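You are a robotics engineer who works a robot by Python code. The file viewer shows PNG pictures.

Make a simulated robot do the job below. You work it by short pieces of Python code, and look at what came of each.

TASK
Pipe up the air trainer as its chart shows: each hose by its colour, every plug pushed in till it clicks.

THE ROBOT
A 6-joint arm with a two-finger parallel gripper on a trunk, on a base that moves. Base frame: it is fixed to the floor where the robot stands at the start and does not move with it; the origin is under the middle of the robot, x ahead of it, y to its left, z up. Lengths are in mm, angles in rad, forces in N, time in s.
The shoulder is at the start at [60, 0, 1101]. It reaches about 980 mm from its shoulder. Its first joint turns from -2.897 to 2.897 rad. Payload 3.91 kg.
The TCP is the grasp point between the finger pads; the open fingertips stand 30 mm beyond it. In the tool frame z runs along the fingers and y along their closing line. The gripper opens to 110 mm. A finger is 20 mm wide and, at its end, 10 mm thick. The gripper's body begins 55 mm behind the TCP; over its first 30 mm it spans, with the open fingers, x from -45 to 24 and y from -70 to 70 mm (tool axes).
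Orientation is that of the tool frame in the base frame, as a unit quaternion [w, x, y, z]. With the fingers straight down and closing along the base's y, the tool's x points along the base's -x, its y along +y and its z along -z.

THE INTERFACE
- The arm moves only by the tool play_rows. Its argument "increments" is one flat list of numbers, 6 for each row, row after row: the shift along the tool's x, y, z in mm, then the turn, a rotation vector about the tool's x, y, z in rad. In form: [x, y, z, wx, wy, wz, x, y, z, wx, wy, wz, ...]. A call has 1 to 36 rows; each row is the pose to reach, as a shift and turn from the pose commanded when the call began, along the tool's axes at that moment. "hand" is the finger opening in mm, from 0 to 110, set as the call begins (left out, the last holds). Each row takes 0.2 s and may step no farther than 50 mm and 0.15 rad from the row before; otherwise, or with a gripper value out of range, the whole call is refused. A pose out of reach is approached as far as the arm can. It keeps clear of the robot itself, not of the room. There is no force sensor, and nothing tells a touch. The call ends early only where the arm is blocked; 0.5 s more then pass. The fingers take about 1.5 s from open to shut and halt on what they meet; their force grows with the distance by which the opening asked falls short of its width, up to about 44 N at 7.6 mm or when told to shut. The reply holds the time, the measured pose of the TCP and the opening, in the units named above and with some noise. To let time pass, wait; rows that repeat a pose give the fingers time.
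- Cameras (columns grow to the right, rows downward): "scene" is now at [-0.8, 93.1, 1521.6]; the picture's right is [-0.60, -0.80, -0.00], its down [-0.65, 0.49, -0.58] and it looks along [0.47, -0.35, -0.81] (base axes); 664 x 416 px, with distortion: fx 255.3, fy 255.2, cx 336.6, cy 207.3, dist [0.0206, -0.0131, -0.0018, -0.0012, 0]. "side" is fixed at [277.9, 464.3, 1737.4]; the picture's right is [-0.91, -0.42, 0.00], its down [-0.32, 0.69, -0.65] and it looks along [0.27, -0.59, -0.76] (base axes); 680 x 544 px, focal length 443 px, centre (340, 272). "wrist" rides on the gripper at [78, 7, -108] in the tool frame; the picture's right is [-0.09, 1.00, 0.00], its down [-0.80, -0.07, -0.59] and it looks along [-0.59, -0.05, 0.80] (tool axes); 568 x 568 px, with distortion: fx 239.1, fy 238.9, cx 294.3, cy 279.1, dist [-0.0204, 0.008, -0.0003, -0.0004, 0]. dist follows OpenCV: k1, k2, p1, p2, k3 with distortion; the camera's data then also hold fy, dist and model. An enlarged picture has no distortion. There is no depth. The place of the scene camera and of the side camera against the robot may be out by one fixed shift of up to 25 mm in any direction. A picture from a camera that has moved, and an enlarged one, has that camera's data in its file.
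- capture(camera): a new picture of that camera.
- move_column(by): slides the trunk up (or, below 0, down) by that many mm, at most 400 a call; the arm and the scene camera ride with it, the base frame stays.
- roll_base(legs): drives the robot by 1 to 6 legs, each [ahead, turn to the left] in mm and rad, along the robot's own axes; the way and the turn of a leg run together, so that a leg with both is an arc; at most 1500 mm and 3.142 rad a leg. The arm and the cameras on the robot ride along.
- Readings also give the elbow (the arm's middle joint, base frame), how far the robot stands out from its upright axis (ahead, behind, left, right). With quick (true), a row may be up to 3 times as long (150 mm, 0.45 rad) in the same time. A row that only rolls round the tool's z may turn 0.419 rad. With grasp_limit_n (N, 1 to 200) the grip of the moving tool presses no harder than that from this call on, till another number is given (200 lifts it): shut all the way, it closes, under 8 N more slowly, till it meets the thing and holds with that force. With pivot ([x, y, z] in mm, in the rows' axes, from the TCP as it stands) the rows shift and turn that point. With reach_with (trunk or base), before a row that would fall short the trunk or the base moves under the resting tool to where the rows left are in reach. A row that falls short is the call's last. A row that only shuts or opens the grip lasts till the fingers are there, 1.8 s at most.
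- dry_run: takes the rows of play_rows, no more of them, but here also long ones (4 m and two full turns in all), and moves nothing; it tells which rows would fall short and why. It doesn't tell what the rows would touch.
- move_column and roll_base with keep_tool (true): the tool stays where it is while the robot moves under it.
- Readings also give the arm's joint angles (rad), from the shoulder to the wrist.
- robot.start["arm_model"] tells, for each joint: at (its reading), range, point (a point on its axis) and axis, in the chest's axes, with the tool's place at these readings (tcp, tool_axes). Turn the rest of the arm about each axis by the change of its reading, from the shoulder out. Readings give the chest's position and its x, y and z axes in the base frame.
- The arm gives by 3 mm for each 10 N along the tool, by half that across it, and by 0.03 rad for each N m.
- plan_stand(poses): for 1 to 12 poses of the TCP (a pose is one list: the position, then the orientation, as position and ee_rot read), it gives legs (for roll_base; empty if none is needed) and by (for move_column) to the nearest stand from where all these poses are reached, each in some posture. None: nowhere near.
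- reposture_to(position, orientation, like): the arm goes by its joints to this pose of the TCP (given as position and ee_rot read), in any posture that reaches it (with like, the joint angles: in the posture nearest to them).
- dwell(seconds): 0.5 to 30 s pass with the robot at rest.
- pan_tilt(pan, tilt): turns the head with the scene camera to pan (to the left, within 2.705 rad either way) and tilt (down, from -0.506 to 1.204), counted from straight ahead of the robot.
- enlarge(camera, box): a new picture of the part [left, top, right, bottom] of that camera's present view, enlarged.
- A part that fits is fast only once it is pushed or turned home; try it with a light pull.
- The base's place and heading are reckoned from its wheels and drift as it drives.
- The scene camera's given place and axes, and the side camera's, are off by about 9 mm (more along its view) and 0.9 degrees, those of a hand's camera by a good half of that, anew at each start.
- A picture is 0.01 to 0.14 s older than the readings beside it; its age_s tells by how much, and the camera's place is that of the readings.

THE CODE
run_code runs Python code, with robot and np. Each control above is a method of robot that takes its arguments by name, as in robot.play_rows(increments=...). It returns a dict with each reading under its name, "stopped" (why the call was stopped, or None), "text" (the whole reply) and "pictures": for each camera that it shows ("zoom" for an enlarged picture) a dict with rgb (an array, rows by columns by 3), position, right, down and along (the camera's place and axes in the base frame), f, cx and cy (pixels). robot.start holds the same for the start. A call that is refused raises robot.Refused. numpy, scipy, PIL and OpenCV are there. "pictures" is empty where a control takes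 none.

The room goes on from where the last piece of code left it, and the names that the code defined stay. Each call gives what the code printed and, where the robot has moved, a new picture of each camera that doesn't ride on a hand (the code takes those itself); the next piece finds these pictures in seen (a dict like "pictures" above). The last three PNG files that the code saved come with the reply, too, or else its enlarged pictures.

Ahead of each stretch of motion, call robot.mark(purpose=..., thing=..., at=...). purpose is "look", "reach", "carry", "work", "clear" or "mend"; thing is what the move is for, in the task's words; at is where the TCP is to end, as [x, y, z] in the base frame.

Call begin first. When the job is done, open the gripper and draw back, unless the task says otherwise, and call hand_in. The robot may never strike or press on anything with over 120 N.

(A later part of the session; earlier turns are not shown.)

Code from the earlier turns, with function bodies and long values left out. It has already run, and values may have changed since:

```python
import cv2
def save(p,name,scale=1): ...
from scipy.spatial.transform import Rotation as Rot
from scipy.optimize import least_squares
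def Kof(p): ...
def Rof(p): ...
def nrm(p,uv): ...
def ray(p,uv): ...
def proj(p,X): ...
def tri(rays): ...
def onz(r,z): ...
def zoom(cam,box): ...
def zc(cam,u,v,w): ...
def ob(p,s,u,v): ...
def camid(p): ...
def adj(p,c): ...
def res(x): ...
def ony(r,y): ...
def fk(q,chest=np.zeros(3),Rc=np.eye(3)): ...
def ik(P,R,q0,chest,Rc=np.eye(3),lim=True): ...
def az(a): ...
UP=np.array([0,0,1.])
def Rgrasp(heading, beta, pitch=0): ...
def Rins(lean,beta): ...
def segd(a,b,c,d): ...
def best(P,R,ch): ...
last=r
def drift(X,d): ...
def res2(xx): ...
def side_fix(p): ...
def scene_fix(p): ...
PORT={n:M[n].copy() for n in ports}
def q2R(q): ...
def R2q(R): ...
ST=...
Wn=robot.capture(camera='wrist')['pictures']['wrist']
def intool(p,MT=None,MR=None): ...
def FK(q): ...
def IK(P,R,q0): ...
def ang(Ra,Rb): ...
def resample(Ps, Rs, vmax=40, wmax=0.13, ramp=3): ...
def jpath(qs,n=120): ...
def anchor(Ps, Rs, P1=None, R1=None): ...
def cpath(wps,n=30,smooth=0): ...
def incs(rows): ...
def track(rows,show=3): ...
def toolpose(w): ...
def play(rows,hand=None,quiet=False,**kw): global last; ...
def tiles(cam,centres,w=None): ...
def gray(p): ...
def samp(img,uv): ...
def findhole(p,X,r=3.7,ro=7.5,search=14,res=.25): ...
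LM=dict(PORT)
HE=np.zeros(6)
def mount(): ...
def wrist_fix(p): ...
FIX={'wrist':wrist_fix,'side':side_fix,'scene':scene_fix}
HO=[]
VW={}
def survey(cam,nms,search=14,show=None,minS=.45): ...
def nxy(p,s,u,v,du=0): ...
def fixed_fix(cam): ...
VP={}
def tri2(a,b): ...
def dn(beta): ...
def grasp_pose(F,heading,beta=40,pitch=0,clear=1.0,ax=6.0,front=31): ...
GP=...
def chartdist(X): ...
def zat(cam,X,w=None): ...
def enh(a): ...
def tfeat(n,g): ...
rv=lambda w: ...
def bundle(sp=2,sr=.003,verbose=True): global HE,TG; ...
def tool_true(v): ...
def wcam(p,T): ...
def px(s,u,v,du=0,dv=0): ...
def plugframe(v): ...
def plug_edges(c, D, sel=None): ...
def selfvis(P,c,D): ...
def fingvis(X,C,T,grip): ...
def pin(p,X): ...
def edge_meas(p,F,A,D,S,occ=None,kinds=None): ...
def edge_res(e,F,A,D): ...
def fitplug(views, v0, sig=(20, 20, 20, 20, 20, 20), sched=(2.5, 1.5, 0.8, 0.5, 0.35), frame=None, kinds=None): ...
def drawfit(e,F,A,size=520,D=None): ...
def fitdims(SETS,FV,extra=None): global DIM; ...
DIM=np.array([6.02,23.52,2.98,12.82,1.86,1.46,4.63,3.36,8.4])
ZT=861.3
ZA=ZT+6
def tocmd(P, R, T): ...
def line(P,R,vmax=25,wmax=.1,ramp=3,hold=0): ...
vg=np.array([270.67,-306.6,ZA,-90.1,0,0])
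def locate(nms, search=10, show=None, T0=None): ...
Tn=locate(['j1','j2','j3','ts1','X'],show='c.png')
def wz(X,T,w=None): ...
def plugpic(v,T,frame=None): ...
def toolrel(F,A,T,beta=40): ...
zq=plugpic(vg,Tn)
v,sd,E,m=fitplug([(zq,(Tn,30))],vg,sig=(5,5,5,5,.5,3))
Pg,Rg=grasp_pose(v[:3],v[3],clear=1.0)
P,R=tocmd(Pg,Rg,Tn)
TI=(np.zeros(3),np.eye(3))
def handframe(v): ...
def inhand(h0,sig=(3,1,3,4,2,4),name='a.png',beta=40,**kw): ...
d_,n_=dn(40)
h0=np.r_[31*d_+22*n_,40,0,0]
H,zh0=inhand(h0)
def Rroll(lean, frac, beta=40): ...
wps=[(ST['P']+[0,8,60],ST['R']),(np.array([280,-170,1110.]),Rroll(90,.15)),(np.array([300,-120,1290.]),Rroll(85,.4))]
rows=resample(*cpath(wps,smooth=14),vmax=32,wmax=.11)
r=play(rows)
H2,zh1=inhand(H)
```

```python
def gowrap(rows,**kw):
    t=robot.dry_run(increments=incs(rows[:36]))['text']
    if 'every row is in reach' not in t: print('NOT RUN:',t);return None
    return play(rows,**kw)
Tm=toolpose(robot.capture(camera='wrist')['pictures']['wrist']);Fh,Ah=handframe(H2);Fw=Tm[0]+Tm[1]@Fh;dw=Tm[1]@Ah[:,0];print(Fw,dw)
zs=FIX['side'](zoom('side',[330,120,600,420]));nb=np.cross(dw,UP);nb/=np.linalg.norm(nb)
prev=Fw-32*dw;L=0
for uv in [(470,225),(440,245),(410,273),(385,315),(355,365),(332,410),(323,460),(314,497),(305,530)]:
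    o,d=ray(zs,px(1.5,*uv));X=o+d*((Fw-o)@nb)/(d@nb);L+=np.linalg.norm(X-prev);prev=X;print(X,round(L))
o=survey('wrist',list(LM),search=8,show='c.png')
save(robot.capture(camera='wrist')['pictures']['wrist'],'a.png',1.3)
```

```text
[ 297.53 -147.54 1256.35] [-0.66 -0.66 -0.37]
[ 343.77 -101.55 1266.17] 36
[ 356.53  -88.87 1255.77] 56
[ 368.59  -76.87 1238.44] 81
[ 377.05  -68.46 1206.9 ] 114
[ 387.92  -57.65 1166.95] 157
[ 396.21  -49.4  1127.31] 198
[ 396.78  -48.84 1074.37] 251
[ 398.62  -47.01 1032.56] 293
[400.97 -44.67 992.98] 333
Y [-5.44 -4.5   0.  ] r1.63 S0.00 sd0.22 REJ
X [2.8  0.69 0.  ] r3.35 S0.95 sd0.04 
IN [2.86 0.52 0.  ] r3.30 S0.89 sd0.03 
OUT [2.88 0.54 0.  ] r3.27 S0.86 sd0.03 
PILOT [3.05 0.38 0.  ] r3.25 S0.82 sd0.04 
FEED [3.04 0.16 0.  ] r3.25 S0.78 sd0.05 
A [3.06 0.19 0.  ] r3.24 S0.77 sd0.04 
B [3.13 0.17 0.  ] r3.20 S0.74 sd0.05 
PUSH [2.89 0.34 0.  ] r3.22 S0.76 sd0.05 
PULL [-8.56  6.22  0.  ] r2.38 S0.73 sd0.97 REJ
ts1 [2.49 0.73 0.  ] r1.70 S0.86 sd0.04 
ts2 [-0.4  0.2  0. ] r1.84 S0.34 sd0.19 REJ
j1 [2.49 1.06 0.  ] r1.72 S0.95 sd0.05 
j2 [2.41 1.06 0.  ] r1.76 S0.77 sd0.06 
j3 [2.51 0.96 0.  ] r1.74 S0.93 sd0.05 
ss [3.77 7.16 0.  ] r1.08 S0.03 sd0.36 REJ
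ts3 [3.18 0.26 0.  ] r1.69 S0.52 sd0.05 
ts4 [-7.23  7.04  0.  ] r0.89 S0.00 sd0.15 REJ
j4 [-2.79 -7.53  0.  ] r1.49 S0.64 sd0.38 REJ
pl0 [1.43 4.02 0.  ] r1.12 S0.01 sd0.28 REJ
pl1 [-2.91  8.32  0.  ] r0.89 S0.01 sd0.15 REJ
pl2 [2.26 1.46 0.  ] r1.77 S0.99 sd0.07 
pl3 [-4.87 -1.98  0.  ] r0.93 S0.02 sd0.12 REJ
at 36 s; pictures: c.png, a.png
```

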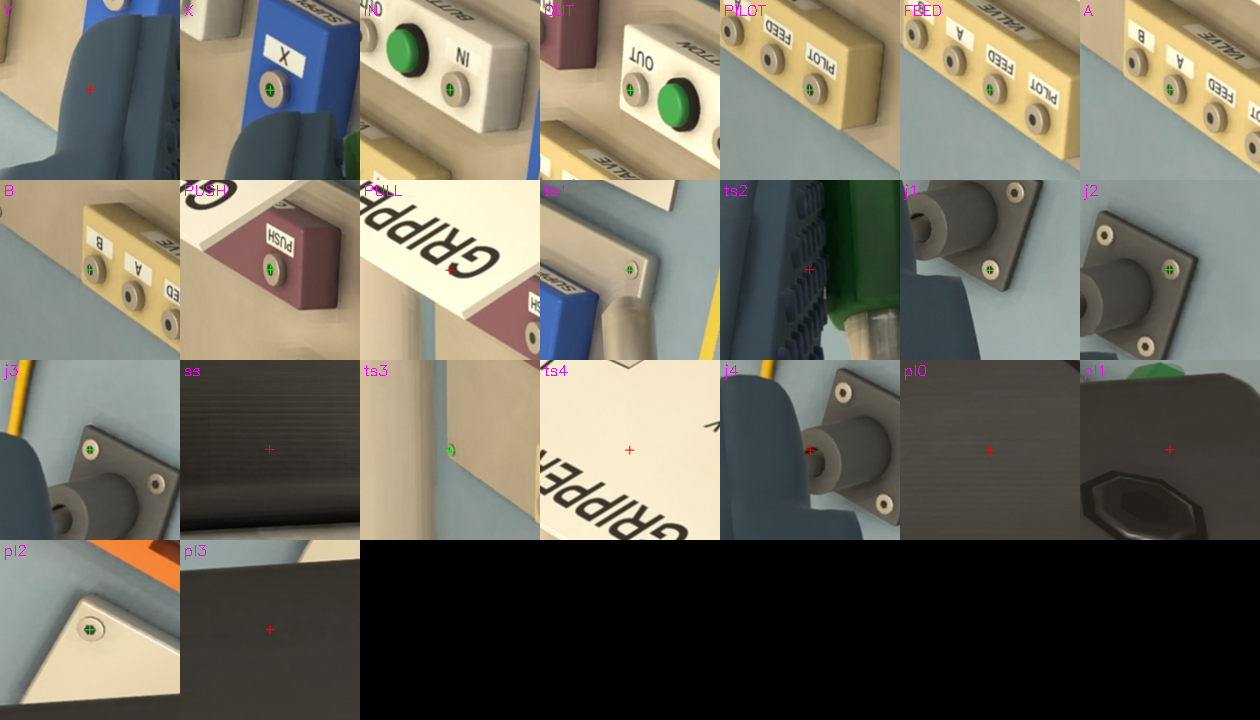

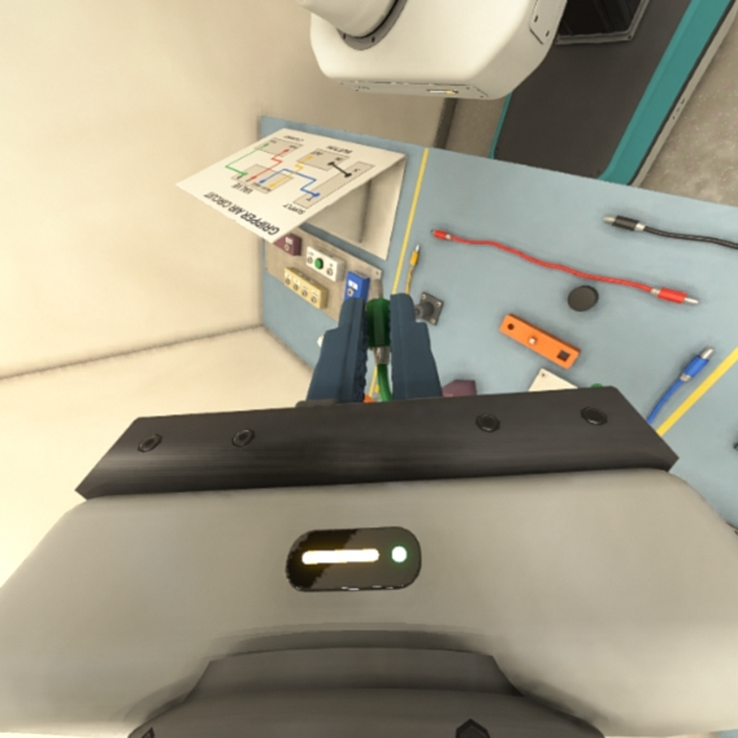

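```python
HO[:]=[o for o in HO if not(o[1]==list(VW)[-1] and o[2]=='ts3')]
bundle(verbose=False);print(HE*[1,1,1,1e3,1e3,1e3],{v:VP[v]*[1,1,1,1e3,1e3,1e3] for v in VP},PORT['B'],LM['j1'])
Wv=wrist_fix(robot.capture(camera='wrist')['pictures']['wrist'])
print(tri([ray(Wv,px(1.3,597,390)),ray(zs,px(1.5,311,508))]))
def atF(F,R,h): return np.array(F,float)-R@h[:3],R
ST['P'],ST['R']=Tm[0]-[.5,1,-1],Tm[1]
wps=[atF((420,-400,1275),Rroll(88,.7),H2),atF((580,-700,1230),Rroll(90,.95),H2),atF((655,-940,1125),Rroll(90,1),H2)]
rows=resample(*cpath(wps,smooth=20),vmax=32,wmax=.11,ramp=4);track(rows);print(len(rows),[round(chartdist(P+GP@R.T)) for P,R in rows]);print(robot.dry_run(increments=incs(rows))['text'])
```

```text
[-6.81  1.08  1.07  1.39 -5.31  3.05] {('wrist', 0): array([ 0.04,  1.08, -0.27, -0.59,  0.09, -1.01]), ('wrist', 3): array([ 0.15, -0.25,  0.75,  1.56,  0.56,  0.28]), ('wrist', 4): array([ 0.86, -0.36, -0.16, -0.04, -0.4 ,  0.58]), ('wrist', 5): array([-1.11, -0.59, -0.41, -0.14,  1.03, -0.82])} [ 579.06 -820.78  904.62] [ 480.53 -341.46  867.85]
(array([ 394.94,  -49.12, 1010.83]), [6.357719205572193, 6.357719205572113])
0 [ 305. -129. 1283.] [-1.06  0.47  1.4  -0.33  2.    0.81] e0.0 dq0.02 chart fore 515 tool 384
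3 [ 335. -193. 1288.] [-0.95  0.37  1.54 -0.39  1.91  0.96] e0.0 dq0.07 chart fore 496 tool 323
6 [ 377. -279. 1294.] [-0.79  0.26  1.68 -0.49  1.8   1.13] e0.0 dq0.06 chart fore 462 tool 249
9 [ 420. -365. 1293.] [-0.59  0.2   1.76 -0.58  1.68  1.26] e0.0 dq0.07 chart fore 419 tool 192
12 [ 463. -451. 1288.] [-0.39  0.18  1.78 -0.66  1.54  1.37] e0.0 dq0.07 chart fore 378 tool 169
15 [ 505. -536. 1278.] [-0.19  0.22  1.75 -0.72  1.41  1.46] e0.0 dq0.07 chart fore 349 tool 186
18 [ 546. -621. 1261.] [-0.    0.31  1.68 -0.76  1.28  1.52] e0.0 dq0.06 chart fore 336 tool 207
21 [ 582. -706. 1238.] [ 0.15  0.42  1.57 -0.78  1.17  1.55] e0.0 dq0.05 chart fore 331 tool 230
24 [ 616. -791. 1210.] [ 0.29  0.57  1.41 -0.78  1.09  1.56] e0.0 dq0.06 chart fore 319 tool 254
27 [ 642. -876. 1173.] [ 0.4   0.74  1.21 -0.76  1.03  1.5 ] e0.0 dq0.08 chart fore 294 tool 274
30 [ 655. -918. 1155.] [ 0.45  0.84  1.07 -0.74  1.03  1.46] e0.0 dq0.03 chart fore 276 tool 287
31 [371, 358, 338, 313, 290, 267, 246, 226, 208, 191, 177, 168, 163, 163, 166, 169, 173, 177, 182, 188, 194, 201, 208, 211, 215, 217, 219, 223, 227, 230, 231]
every row is in reach
at 41 s; pictures: scene, side
```

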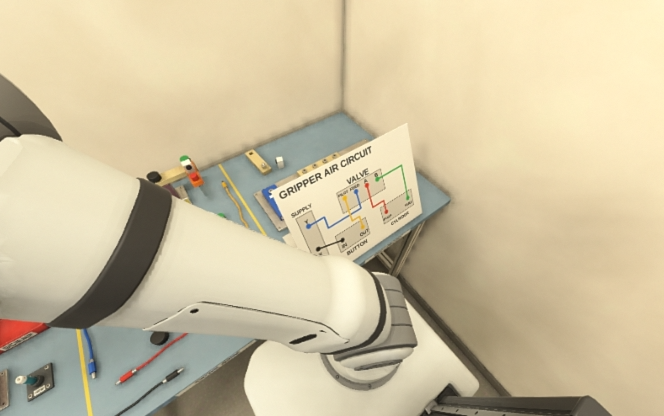

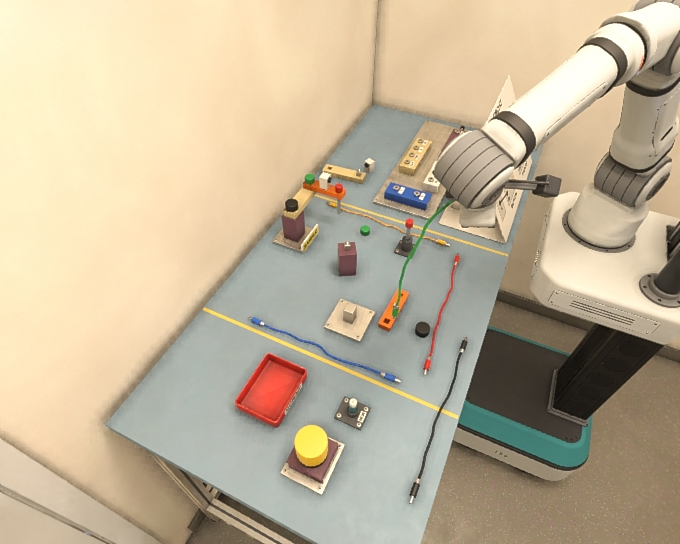

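```python
robot.mark(purpose='carry',thing='green hose',at=[float(v) for v in rows[-1][0]])
r=play(rows)
zs=FIX['side'](zoom('side',[310,20,520,200]));save(zs,'b.png',1.5)
Wv=robot.capture(camera='wrist')['pictures']['wrist'];save(Wv,'a.png',1.3)
zc1=FIX['scene'](zoom('scene',[230,40,400,190]));save(zc1,'c.png',1.5)
```

```text
t 47.3 cmd [ 655.12 -917.85 1154.81] meas-cmd [-3.02 -0.25 -1.21] cam-cmd [-4.23 -1.67 -1.12] rot mrad [1.3  6.47 2.28] grip 11.2 q [ 0.45  0.84  1.08 -0.75  1.02  1.46] chest [ -23.1 -492.  1160.9]
at 48 s; pictures: scene, side, b.png, a.png, c.png
```

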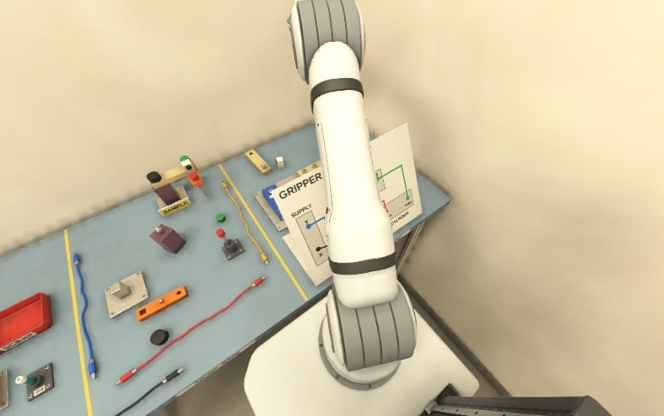

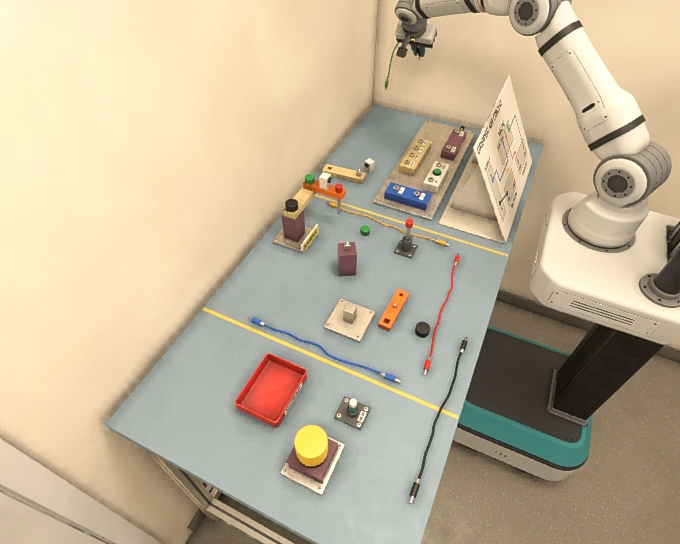

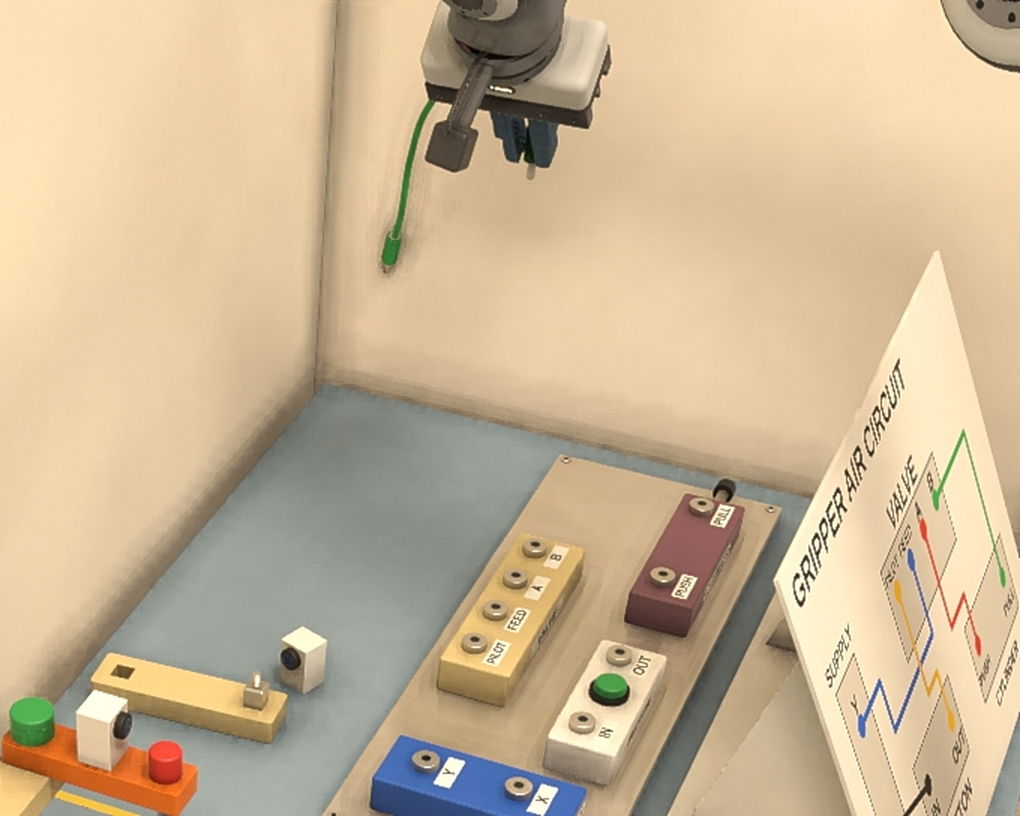

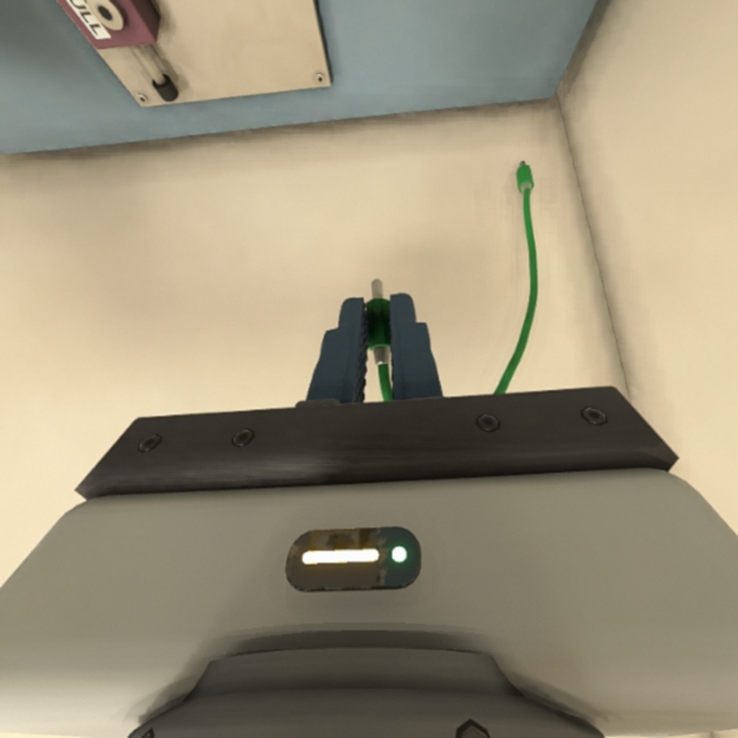

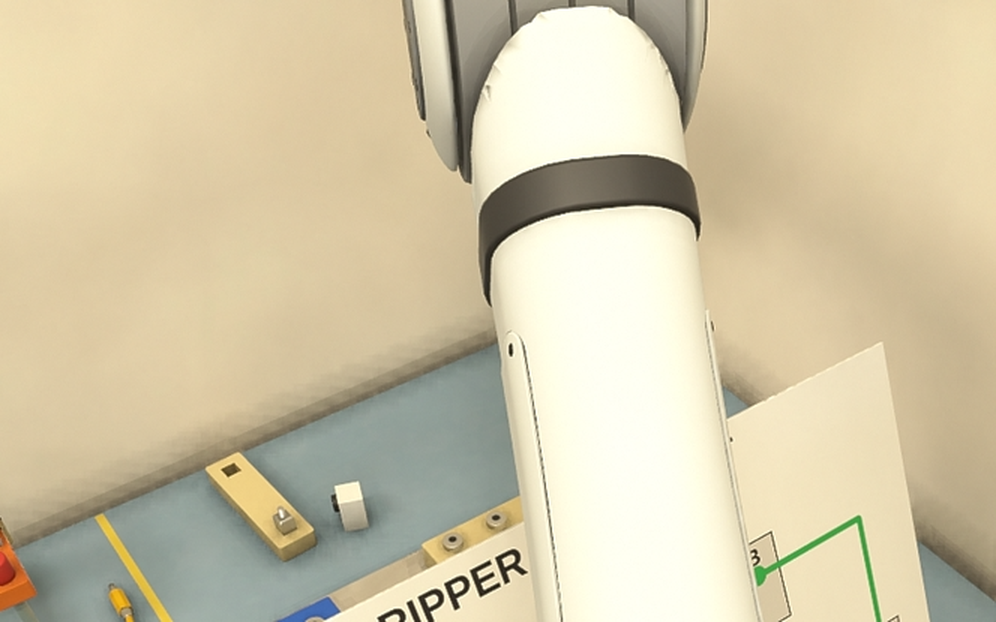

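```python
Wv=wrist_fix(Wv)
print(tri([ray(Wv,px(1.3,523,162)),ray(zs,px(1.5,385,271))]))
print(tri([ray(Wv,px(1.3,526,190)),ray(zs,px(1.5,396,233))]))
print('corner',onz(ray(Wv,px(1.3,557,97)),ZT),onz(ray(Wv,px(1.3,20,152)),ZT),onz(ray(zs,px(1.5,322,385)),ZT))
```

```text
(array([ 768.07, -994.69,  993.43]), [5.237002067922142, 5.237002067922017])
(array([ 758.14, -980.82, 1030.96]), [4.39805415595287, 4.398054155952874])
corner [  837.83 -1050.3    861.3 ] [  254.82 -1047.62   861.3 ] [  837.59 -1043.32   861.3 ]
at 48 s; pictures: none, as the robot has not moved
```

```python
from scipy.optimize import minimize
NS=24
def shape(th,Lh,a0):
    ds=Lh/NS;p0=32*np.array([np.cos(a0),np.sin(a0)]);P=np.vstack([p0,p0+np.cumsum(np.c_[np.cos(th[:NS]),np.sin(th[:NS])]*ds,0)])
    e=np.array([np.cos(th[NS]),np.sin(th[NS])]);return P,P[-1]+20*e,P[-1]+32*e,P[-1]+44.7*e
def energy(th,lam,mp,Lh,a0):
    ds=Lh/NS;k=np.diff(np.r_[a0,th]);w=np.r_[2,np.ones(NS-1),2];P,c,f,t=shape(th,Lh,a0)
    return (.5*lam**3*(w*k**2).sum()/ds+ds*((P[1:,1]+P[:-1,1])/2).sum()+mp*c[1])/1e4
def hang(lam,mp,Lh,a0):
    s=minimize(energy,np.linspace(a0,-1.3,NS+1),args=(lam,mp,Lh,a0),method='BFGS');return s.x
for lam,mp,Lh in[(80,150,290),(90,200,290),(100,300,290),(110,400,290)]:
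    a=hang(lam,mp,Lh,np.radians(22));b=hang(lam,mp,Lh,np.pi/2);print(lam,mp,shape(a,Lh,np.radians(22))[3],shape(b,Lh,np.pi/2)[3],np.degrees(b[-1]))
def rest(D,lam=90,mp=200,Lh=290,h=43):
    cons=[{'type':'ineq','fun':lambda th:np.r_[shape(th,Lh,np.pi/2)[3][1]+h-2.5,shape(th,Lh,np.pi/2)[2][1]+h-6*np.cos(th[-1]),shape(th,Lh,np.pi/2)[0][-1,1]+h-5.9]/10}]
    if D: cons.append({'type':'eq','fun':lambda th:(shape(th,Lh,np.pi/2)[3][0]-D)/10})
    s=minimize(energy,np.r_[np.linspace(1.4,-1,14),np.linspace(-1,-.3,NS-13)],args=(lam,mp,Lh,np.pi/2),constraints=cons,method='SLSQP',options={'maxiter':300});P,c,f,t=shape(s.x,Lh,np.pi/2)
    print('D',D,'tip',t,'pitch',np.degrees(-s.x[-1]).round(1),'apex',P[P[:,1].argmax()]+[0,h],'E',round(s.fun,3))
for D in(0,170,200,230,260,290): rest(D)
```

```text
80 150 [  91.19 -291.82] [  76.51 -230.46] -89.54608733517234
90 200 [  99.38 -287.57] [  86.64 -220.82] -89.18099644705643
100 300 [ 103.18 -285.37] [  90.96 -215.99] -89.08540719389904
110 400 [ 107.51 -282.97] [  96.06 -210.65] -88.87417142474904
D 0 tip [286.35 -39.26] pitch 9.8 apex [ 40.31 112.26] E 1.841
D 170 tip [170.  -40.5] pitch 91.5 apex [ 84.12 158.14] E 3.255
D 200 tip [200.  -40.5] pitch 71.1 apex [ 73.02 155.06] E 2.978
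D 230 tip [230.  -40.5] pitch 46.7 apex [ 65.07 147.28] E 2.614
D 260 tip [260.  -40.5] pitch 15.0 apex [ 52.88 129.06] E 2.095
D 290 tip [290.   -39.33] pitch 10.1 apex [ 41.85 109.97] E 1.85
at 48 s; pictures: none, as the robot has not moved
```

```python
for lam,mp,Lh in[(120,50,280),(140,100,280),(150,100,270),(160,200,270),(180,300,270),(130,30,260)]:
    a=hang(lam,mp,Lh,np.radians(22));b=hang(lam,mp,Lh,np.pi/2);print(lam,mp,Lh,shape(a,Lh,np.radians(22))[3],shape(b,Lh,np.pi/2)[3],np.degrees(b[-1]).round())
for D in(0,170,200,230,250,270): rest(D,150,150,280)
```

```text
120 50 280 [ 200.11 -229.53] [225.84 -80.92] -56.0
140 100 280 [ 220.97 -213.77] [245.33 -38.28] -48.0
150 100 270 [ 246.73 -181.31] [262.64  50.12] -25.0
160 200 270 [ 224.75 -197.6 ] [242.5  -15.77] -45.0
180 300 270 [ 232.   -190.82] [246.55   0.52] -41.0
130 30 260 [ 251.81 -166.7 ] [258.64 107.14] -7.0
D 0 tip [241.81 -40.23] pitch 49.5 apex [ 72.83 133.88] E 6.57
D 170 tip [170.  -40.5] pitch 84.1 apex [ 79.57 156.45] E 7.893
D 200 tip [200.  -40.5] pitch 70.3 apex [ 73.69 149.48] E 7.118
D 230 tip [230.  -40.5] pitch 55.7 apex [ 69.49 139.06] E 6.626
D 250 tip [250.   -28.74] pitch 44.9 apex [ 72.48 134.93] E 6.579
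D 270 tip [270.     5.61] pitch 31.6 apex [ 72.07 136.88] E 6.704
at 48 s; pictures: none, as the robot has not moved
```

```python
def Rplug(lean,h):
    # tool attitude that stands the held plug upright
    R=Rins(lean,h[3]);d=R@handframe(h)[1][:,0];w=np.cross(d,-UP);return rv(w/np.linalg.norm(w)*np.arcsin(np.linalg.norm(w)))@R if np.linalg.norm(w)>1e-9 else R
H=H2;B=PORT['B'];off=np.array([-3,-1,-1.])
wps=[atF((632,-885,1000),Rplug(70,H),H),atF(B+[0,0,12.8+13]-off,Rplug(55,H),H)]
rows=resample(*cpath(wps,smooth=14),vmax=22,wmax=.08,ramp=4);track(rows,5)
robot.mark(purpose='carry',thing='green plug to valve B',at=[float(v) for v in rows[-1][0]])
r=gowrap(rows)
zs=FIX['side'](zoom('side',[340,70,480,190]));save(zs,'b.png',1.5)
Wv=robot.capture(camera='wrist')['pictures']['wrist'];save(Wv,'a.png',1.5)
```

```text
0 [ 655. -916. 1150.] [ 0.45  0.84  1.08 -0.75  1.03  1.48] e0.0 dq0.02 chart fore 274 tool 286
5 [ 643. -879. 1066.] [ 0.39  0.94  1.13 -0.8   1.11  1.82] e0.0 dq0.08 chart fore 237 tool 281
10 [ 609. -821.  983.] [ 0.33  1.01  1.23 -0.76  1.18  2.18] e0.0 dq0.07 chart fore 205 tool 276
13 [ 595. -801.  961.] [ 0.31  1.03  1.27 -0.73  1.19  2.28] e0.0 dq0.02 chart fore 197 tool 274
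t 51.9 cmd [ 594.68 -801.36  961.1 ] meas-cmd [-1.48 -1.24 -2.  ] cam-cmd [-2.61 -1.97 -3.36] rot mrad [-3.69  7.32  1.46] grip 11.2 q [ 0.32  1.03  1.28 -0.74  1.19  2.29] chest [ -22.9 -493.6 1160.8]
at 52 s; pictures: scene, side, b.png, a.png
```

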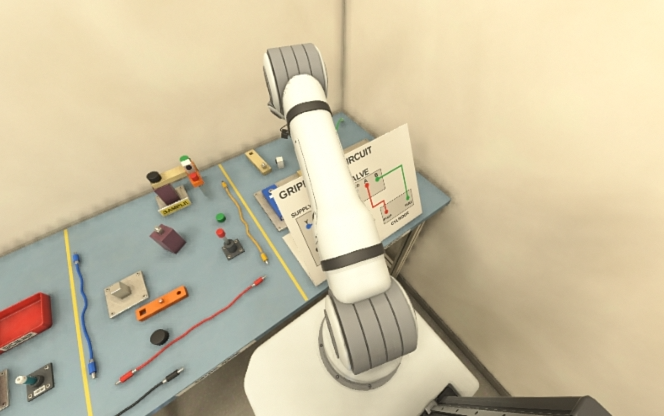

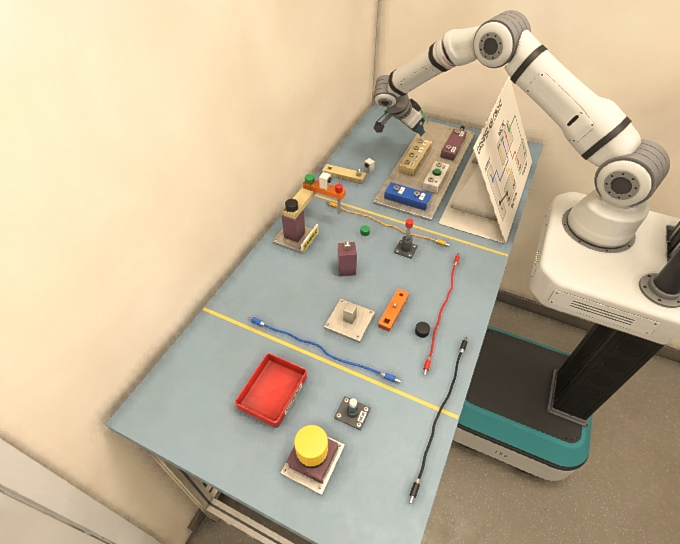

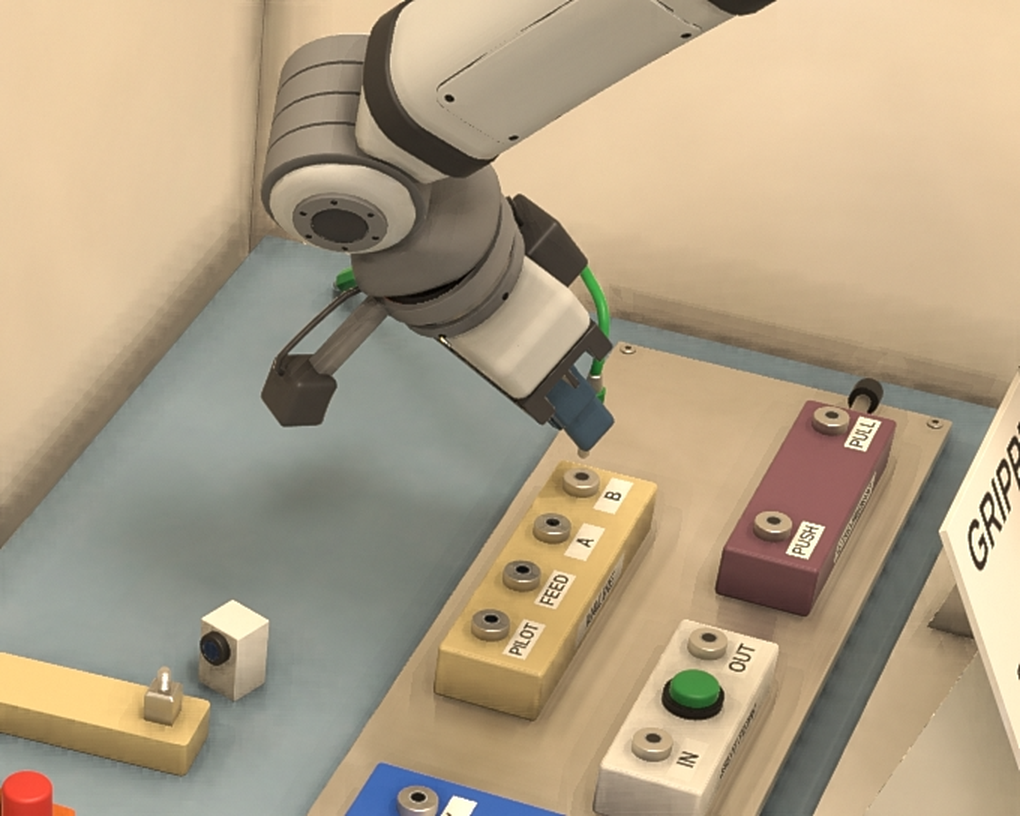

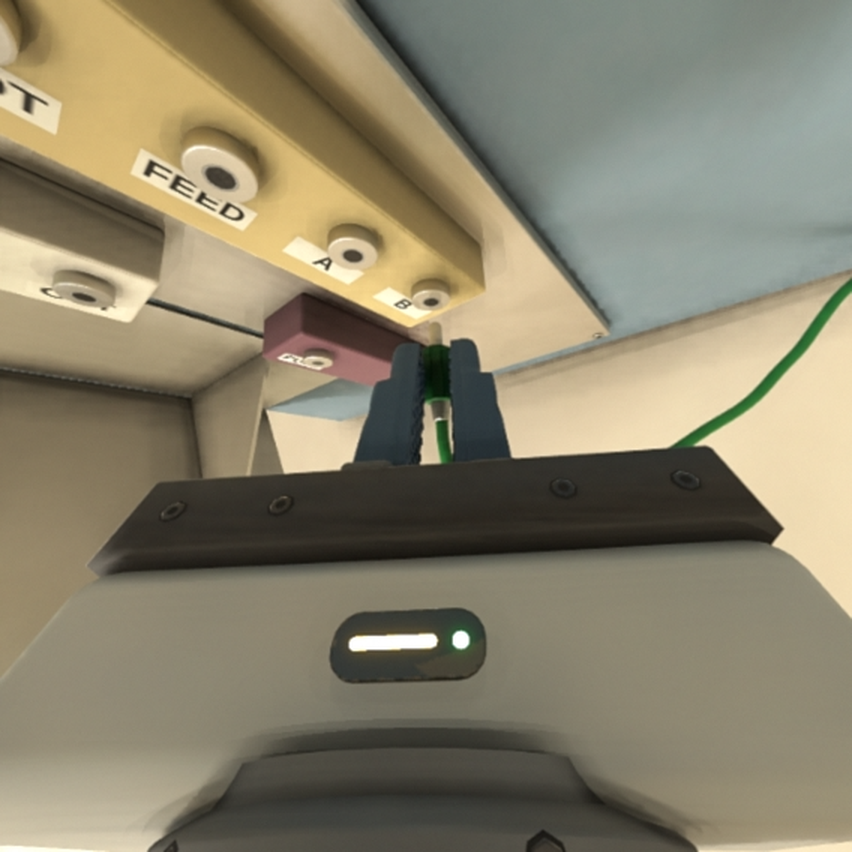

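```python
print('free plug',onz(ray(zs,px(1.5,345,282)),ZA))
Tn=locate(['B','A','FEED','OUT','PUSH','ts3'],search=6,show='c.png')
H3,zh=inhand(H,sig=(1,1,1,1,1,3))
def heldworld(T,h): F,A=handframe(h);return T[0]+T[1]@F,T[1]@A
def report(T,h,port):
    F,A=heldworld(T,h);tip=F+DIM[3]*A[:,0];print('tip - %s'%port,tip-PORT[port],'axis',A[:,0]*57.3);return tip
tip=report(Tn,H3,'B')
def sidecheck(T,h,port,name='b.png',w=30):
    F,A=heldworld(T,h);z=FIX['side'](zat('side',PORT[port]+[0,0,12],w));c=(z['position']-F)@A;P,_,K,_=plug_edges(c,DIM);im=enh(z['rgb']).copy()
    th=np.linspace(0,6.28,24);Q=np.vstack([(F+P@A.T)[np.isin(K,[3,4,5,6])],PORT[port]+3.6*np.c_[np.cos(th),np.sin(th),0*th]])
    for a in pin(z,Q): cv2.circle(im,(int(a[0]*16),int(a[1]*16)),18,(255,0,255),-1,cv2.LINE_AA,4)
    save(np.hstack([im,enh(z['rgb'])]),name);return z
z=sidecheck(Tn,H3,'B')
```

```text
free plug [  773.37 -1007.37   867.3 ]
B [-0.91 -0.92  0.  ] r3.58 S0.90 sd0.05 
A [-0.9  -1.15  0.  ] r3.62 S0.99 sd0.06 
FEED [-0.8  -1.41  0.  ] r3.72 S1.05 sd0.05 
OUT [-0.45 -1.4   0.  ] r3.51 S0.73 sd0.06 
PUSH [-0.53 -0.79  0.  ] r3.44 S0.62 sd0.06 
ts3 [-1.66 -0.06  0.  ] r1.80 S0.80 sd0.06 
locate 6 corr [ 1.44  1.64  0.6  -0.05 -1.4   1.7 ] rms 0.29 true-cmd [-1.12 -0.37 -2.46] [-4.13  5.57  3.52]
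hand [ 2.32 -0.06 36.94 40.44 -0.9  -4.24] sd [0.13 0.03 0.28 0.34 0.16 2.58] res 0.36
in tool: front 29.79 side -0.06 low 21.97 | beta 40.44 yaw -0.90
tip - B [ 1.83  0.58 11.69] axis [ -0.46  -0.01 -57.3 ]
at 57 s; pictures: c.png, a.png, b.png
```

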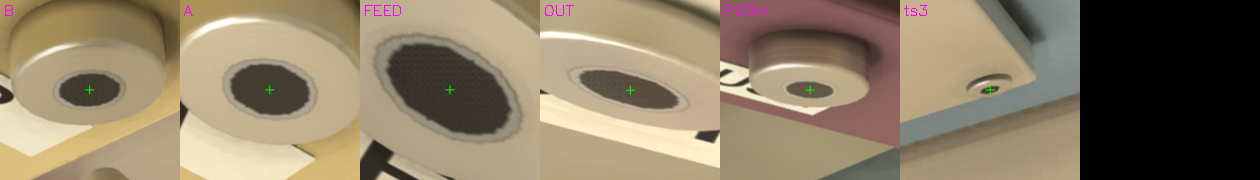

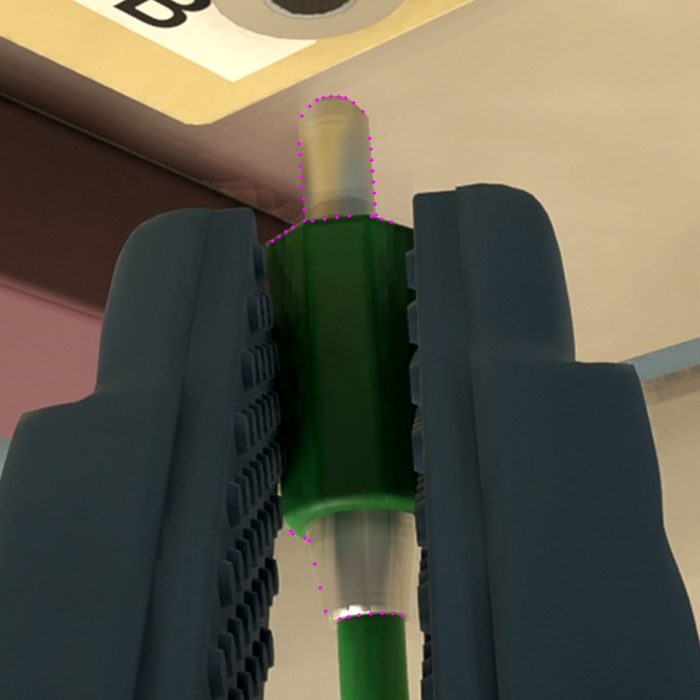

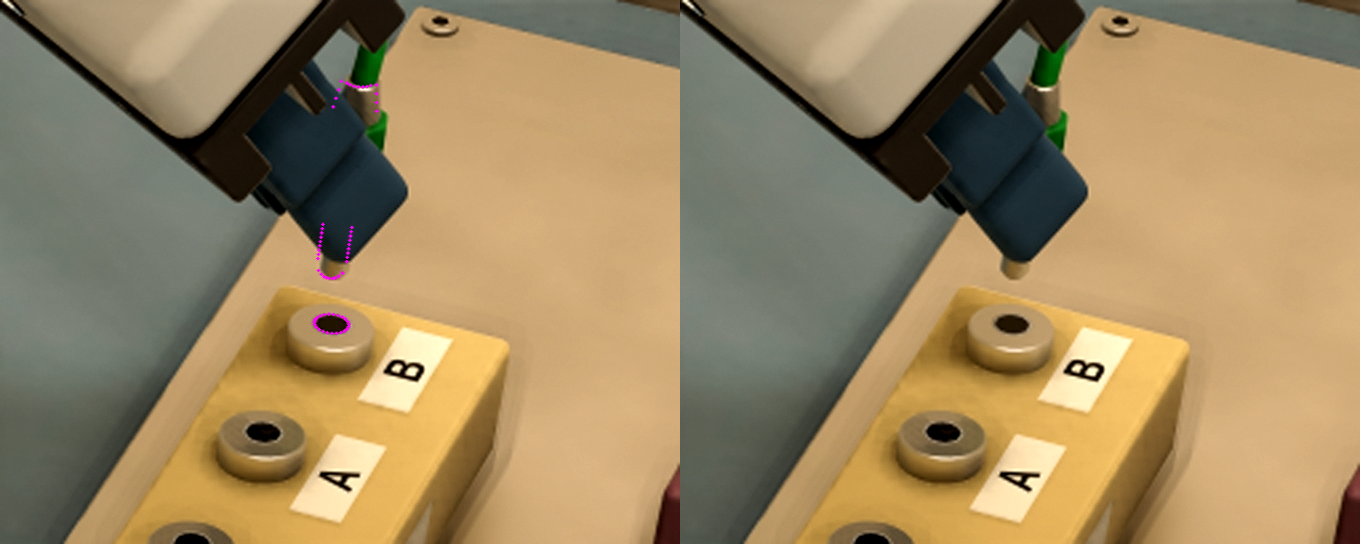

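```python
H=H3.copy();H[:3]+=0.5*n_
def aim(T,h,port,dz,lean=None):
    # command that puts the stem's tip dz over the hole, upright
    F,A=heldworld(T,h);w=np.cross(A[:,0],-UP);R=rv(w)@T[1];Ft,At=handframe(h)
    P=PORT[port]+[0,0,dz]-R@(Ft+DIM[3]*At[:,0]);return tocmd(P,R,T)
robot.mark(purpose='work',thing='green plug into valve B',at=[float(v) for v in aim(Tn,H,'B',-13)[0]])
r=play(line(*aim(Tn,H,'B',2.5),vmax=6,ramp=2))
Tn=locate(['B','A','FEED','OUT','PUSH','ts3'],search=4,show='c.png')
tip=report(Tn,H,'B');z=sidecheck(Tn,H,'B')
def closeup(T,port,name='a.png'):
    z=wz(PORT[port]+[0,0,18],T,110);save(enh(z['rgb'])[::-1,::-1],name,1.3);return z
z=closeup(Tn,'B')
```

```text
t 58.4 cmd [ 592.8  -801.54  952.01] meas-cmd [-2.   -0.56 -1.51] cam-cmd [-2.58  0.35 -1.25] rot mrad [-3.24  1.46  3.55] grip 11.2 q [ 0.32  1.03  1.29 -0.74  1.16  2.3 ] chest [ -23.  -493.5 1160.8]
B [-2.68 -1.24  0.  ] r3.69 S0.87 sd0.46 REJ
A [-2.58 -0.65  0.  ] r3.67 S0.95 sd0.06 
FEED [-2.43 -0.29  0.  ] r3.77 S1.01 sd0.06 
OUT [-3.14 -0.35  0.  ] r3.55 S0.66 sd0.06 
PUSH [-3.2  -1.01  0.  ] r3.45 S0.57 sd0.07 
ts3 [-2.25 -2.45  0.  ] r1.83 S0.78 sd0.07 
locate 5 corr [ 1.78  0.24 -0.55  1.48 -0.84 -0.05] rms 0.25 true-cmd [-0.8   0.7  -1.69] [-1.84  0.58  3.5 ]
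tip - B [0.53 1.17 3.16] axis [  0.29   0.13 -57.3 ]
at 60 s; pictures: scene, side, c.png, b.png, a.png
```

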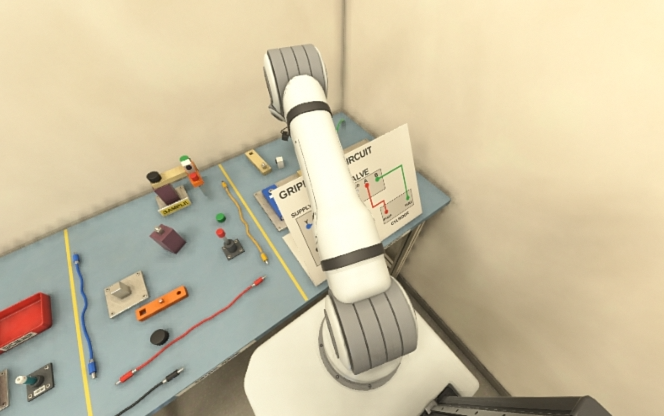

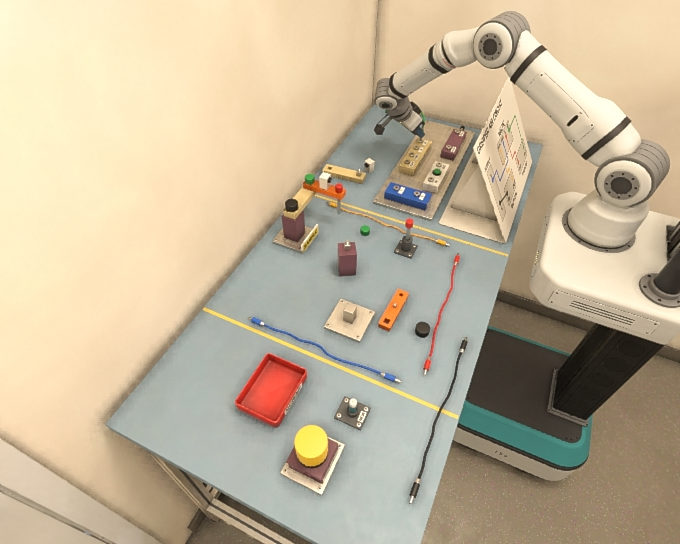

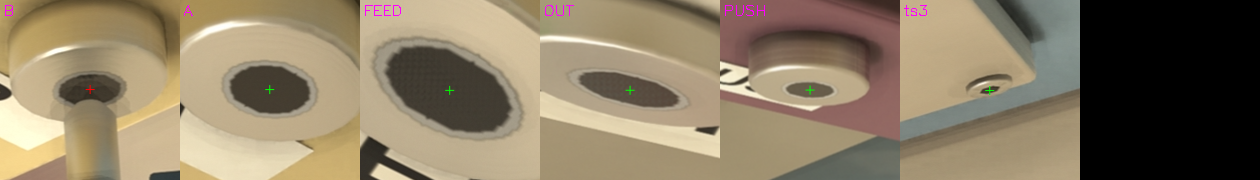

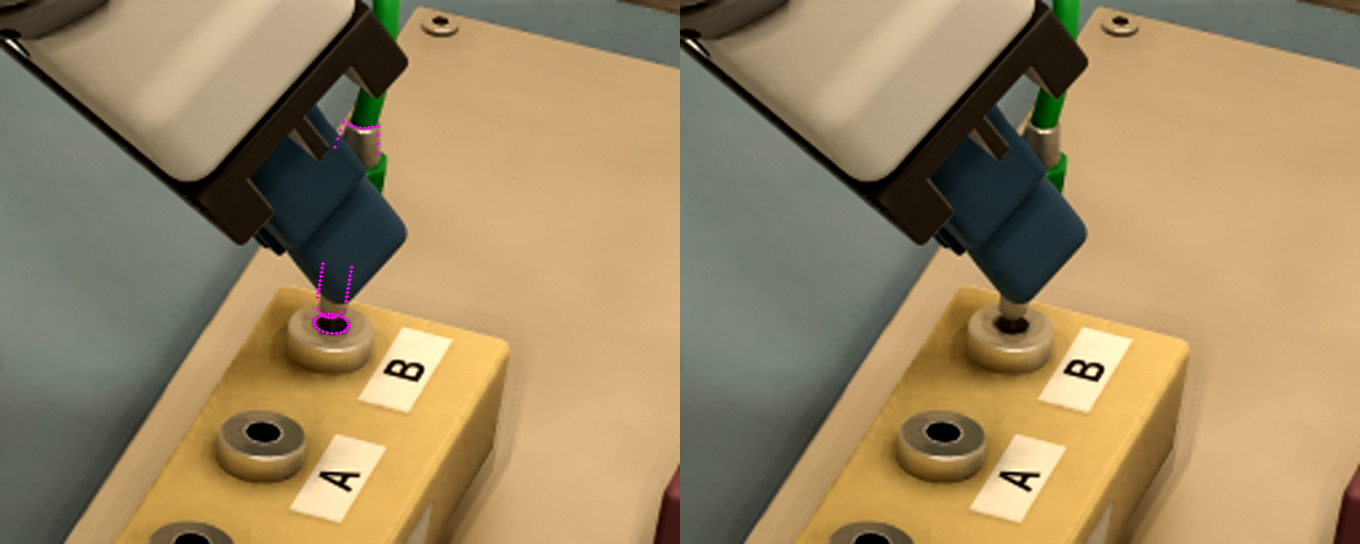

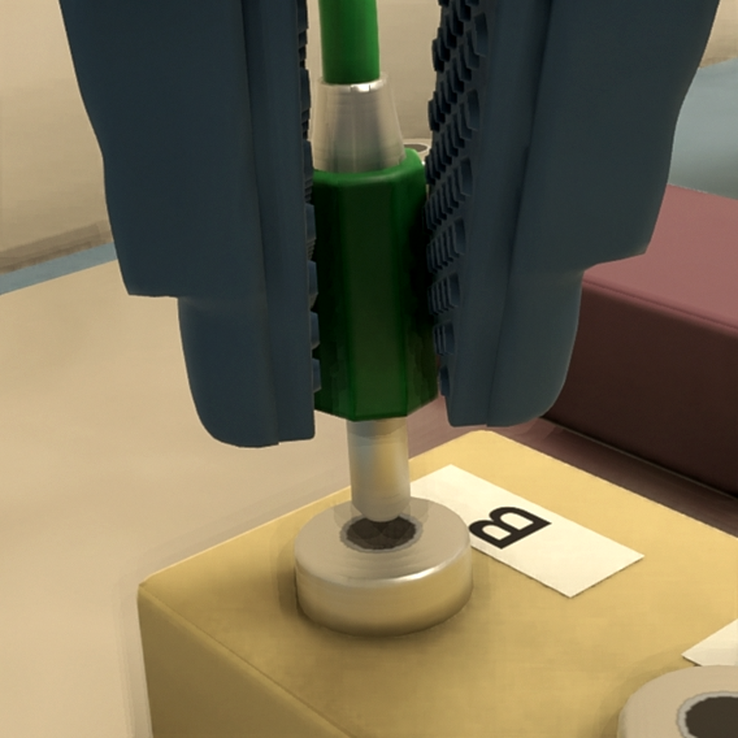

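```python
rows=[aim(Tn,H,'B',dz) for dz in(2.2,1.0,-1,-3,-5,-6.5)]
r=play(rows)
Tn=locate(['A','FEED','OUT','PUSH','ts3'],search=4)
tip=report(Tn,H,'B');z=closeup(Tn,'B')
H4,_=inhand(H,sig=(1,1,1,2,1,3),name='b.png',kinds=[0,1,2,5,6])
```

```text
t 64.5 cmd [ 592.48 -802.6   942.24] meas-cmd [-2.28 -0.3  -0.04] cam-cmd [-3.21  0.1   1.27] rot mrad [-4.46  6.4   1.13] grip 11.2 q [ 0.32  1.05  1.28 -0.75  1.17  2.31] chest [ -23.  -493.2 1160.8]
A [-5.   -2.63  0.  ] r3.74 S0.80 sd0.06 
FEED [-4.97 -1.51  0.  ] r3.85 S0.85 sd0.05 
OUT [-2.89  0.98  0.  ] r2.14 S0.06 sd1.07 REJ
PUSH [3.3  3.43 0.  ] r2.73 S0.10 sd0.65 REJ
ts3 [-4.19 -4.81  0.  ] r1.83 S0.59 sd0.06 
locate 3 corr [ 2.72  0.88 -1.78 -1.73 -1.06  2.73] rms 0.11 true-cmd [-0.49  0.98 -0.51] [-6.15  5.33  3.86]
tip - B [ 0.11  0.1  -5.18] axis [ -0.27  -0.25 -57.3 ]
hand [ 2.46 -0.05 36.73 40.86 -0.46 -3.17] sd [0.13 0.12 0.35 0.78 0.33 2.17] res 0.34
in tool: front 29.71 side -0.05 low 21.73 | beta 40.86 yaw -0.46
at 65 s; pictures: scene, side, a.png, b.png
```

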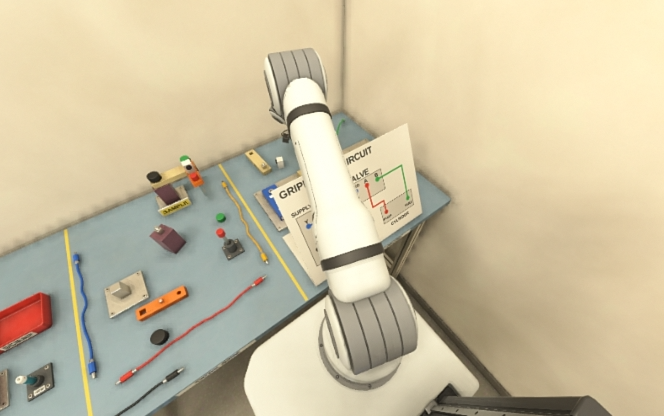

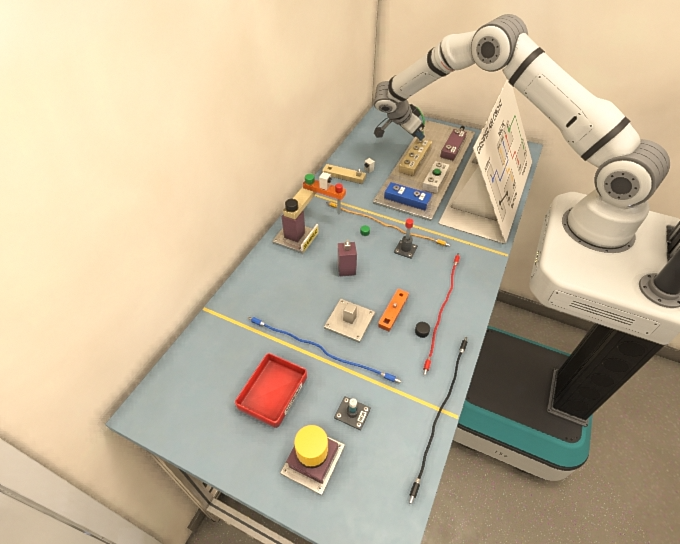

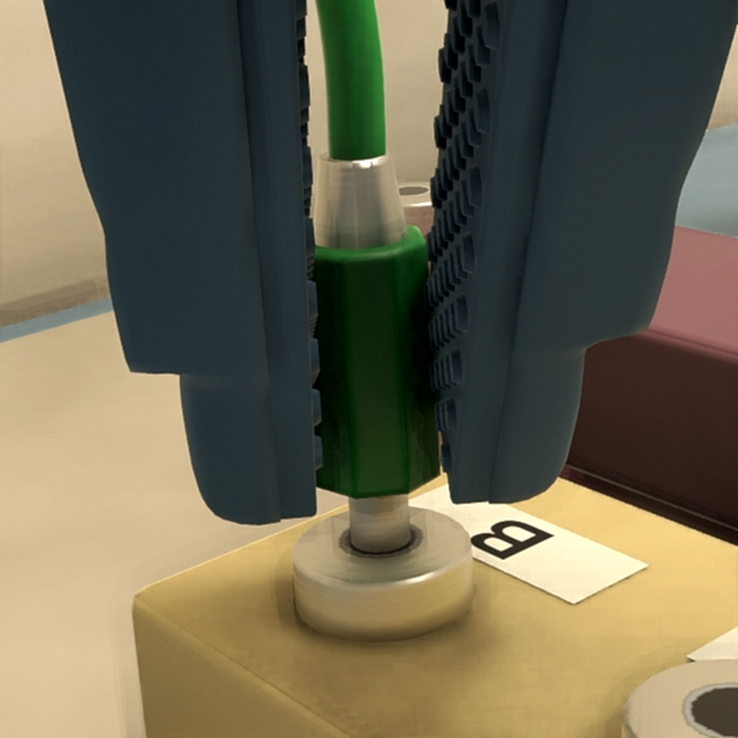

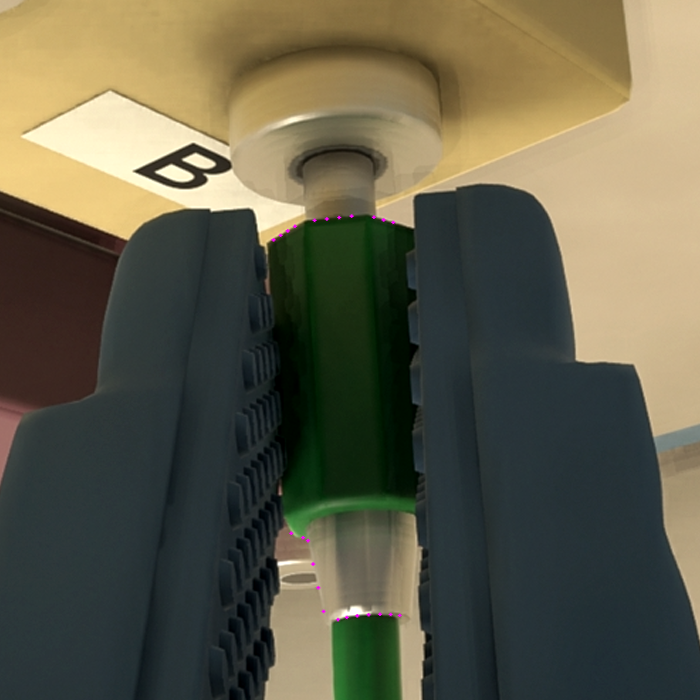

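```python
def shift(dv,n=1,hold=0):
    return [(ST['P']+np.array(dv,float)*(i+1)/n,ST['R']) for i in range(n)]+[(ST['P']+np.array(dv,float),ST['R'])]*hold
def cdir(R):
    # way in which the arm gives under a load along the vertical
    v=R@np.diag([.15,.15,.3])@R.T@UP;return v/v[2],v[2]
Pfree=ST['P'].copy();print(cdir(ST['R']))
cd=cdir(ST['R'])[0]
r=play([(Pfree+v,ST['R']) for v in(-2.5*UP,-5*UP,-6.3*UP-1.2*cd,-6.3*UP-3.4*cd,-6.3*UP-5.2*cd,-6.3*UP-5.5*cd)])
Tn=locate(['A','FEED','OUT','PUSH','ts3'],search=9)
tip=report(Tn,H,'B');z=closeup(Tn,'B')
H4,_=inhand(H,sig=(1,1,1,2,1,3),name='b.png',kinds=[0,1,2,5,6])
```

```text
(array([0.17, 0.26, 1.  ]), np.float64(0.23713830997206142))
t 66.0 cmd [ 591.52 -804.03  930.44] meas-cmd [-0.62  0.93  2.16] cam-cmd [-1.25  0.86  3.93] rot mrad [-10.31   4.57   3.54] grip 11.2 q [ 0.31  1.07  1.28 -0.76  1.16  2.32] chest [ -24.3 -491.9 1161.3]
A [-2.03 -1.97  0.  ] r3.65 S0.83 sd0.06 
FEED [-1.99 -1.8   0.  ] r3.75 S0.88 sd0.06 
OUT [-2.62 -1.8   0.  ] r3.51 S0.46 sd0.07 
PUSH [-2.37 -2.11  0.  ] r3.42 S0.42 sd0.08 REJ
ts3 [-1.91 -2.12  0.  ] r1.81 S0.71 sd0.06 
locate 4 corr [ 1.71  1.74 -0.16  0.01 -1.27  0.06] rms 0.15 true-cmd [0.46 2.59 3.77] [-10.31   3.3    3.6 ]
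tip - B [  0.19   0.11 -12.65] axis [ -0.15  -0.49 -57.3 ]
hand [ 2.48  0.03 36.61 40.64 -0.3  -3.6 ] sd [0.13 0.13 0.32 0.68 0.3  1.99] res 0.22
in tool: front 29.64 side 0.03 low 21.63 | beta 40.64 yaw -0.30
at 66 s; pictures: scene, side, a.png, b.png
```

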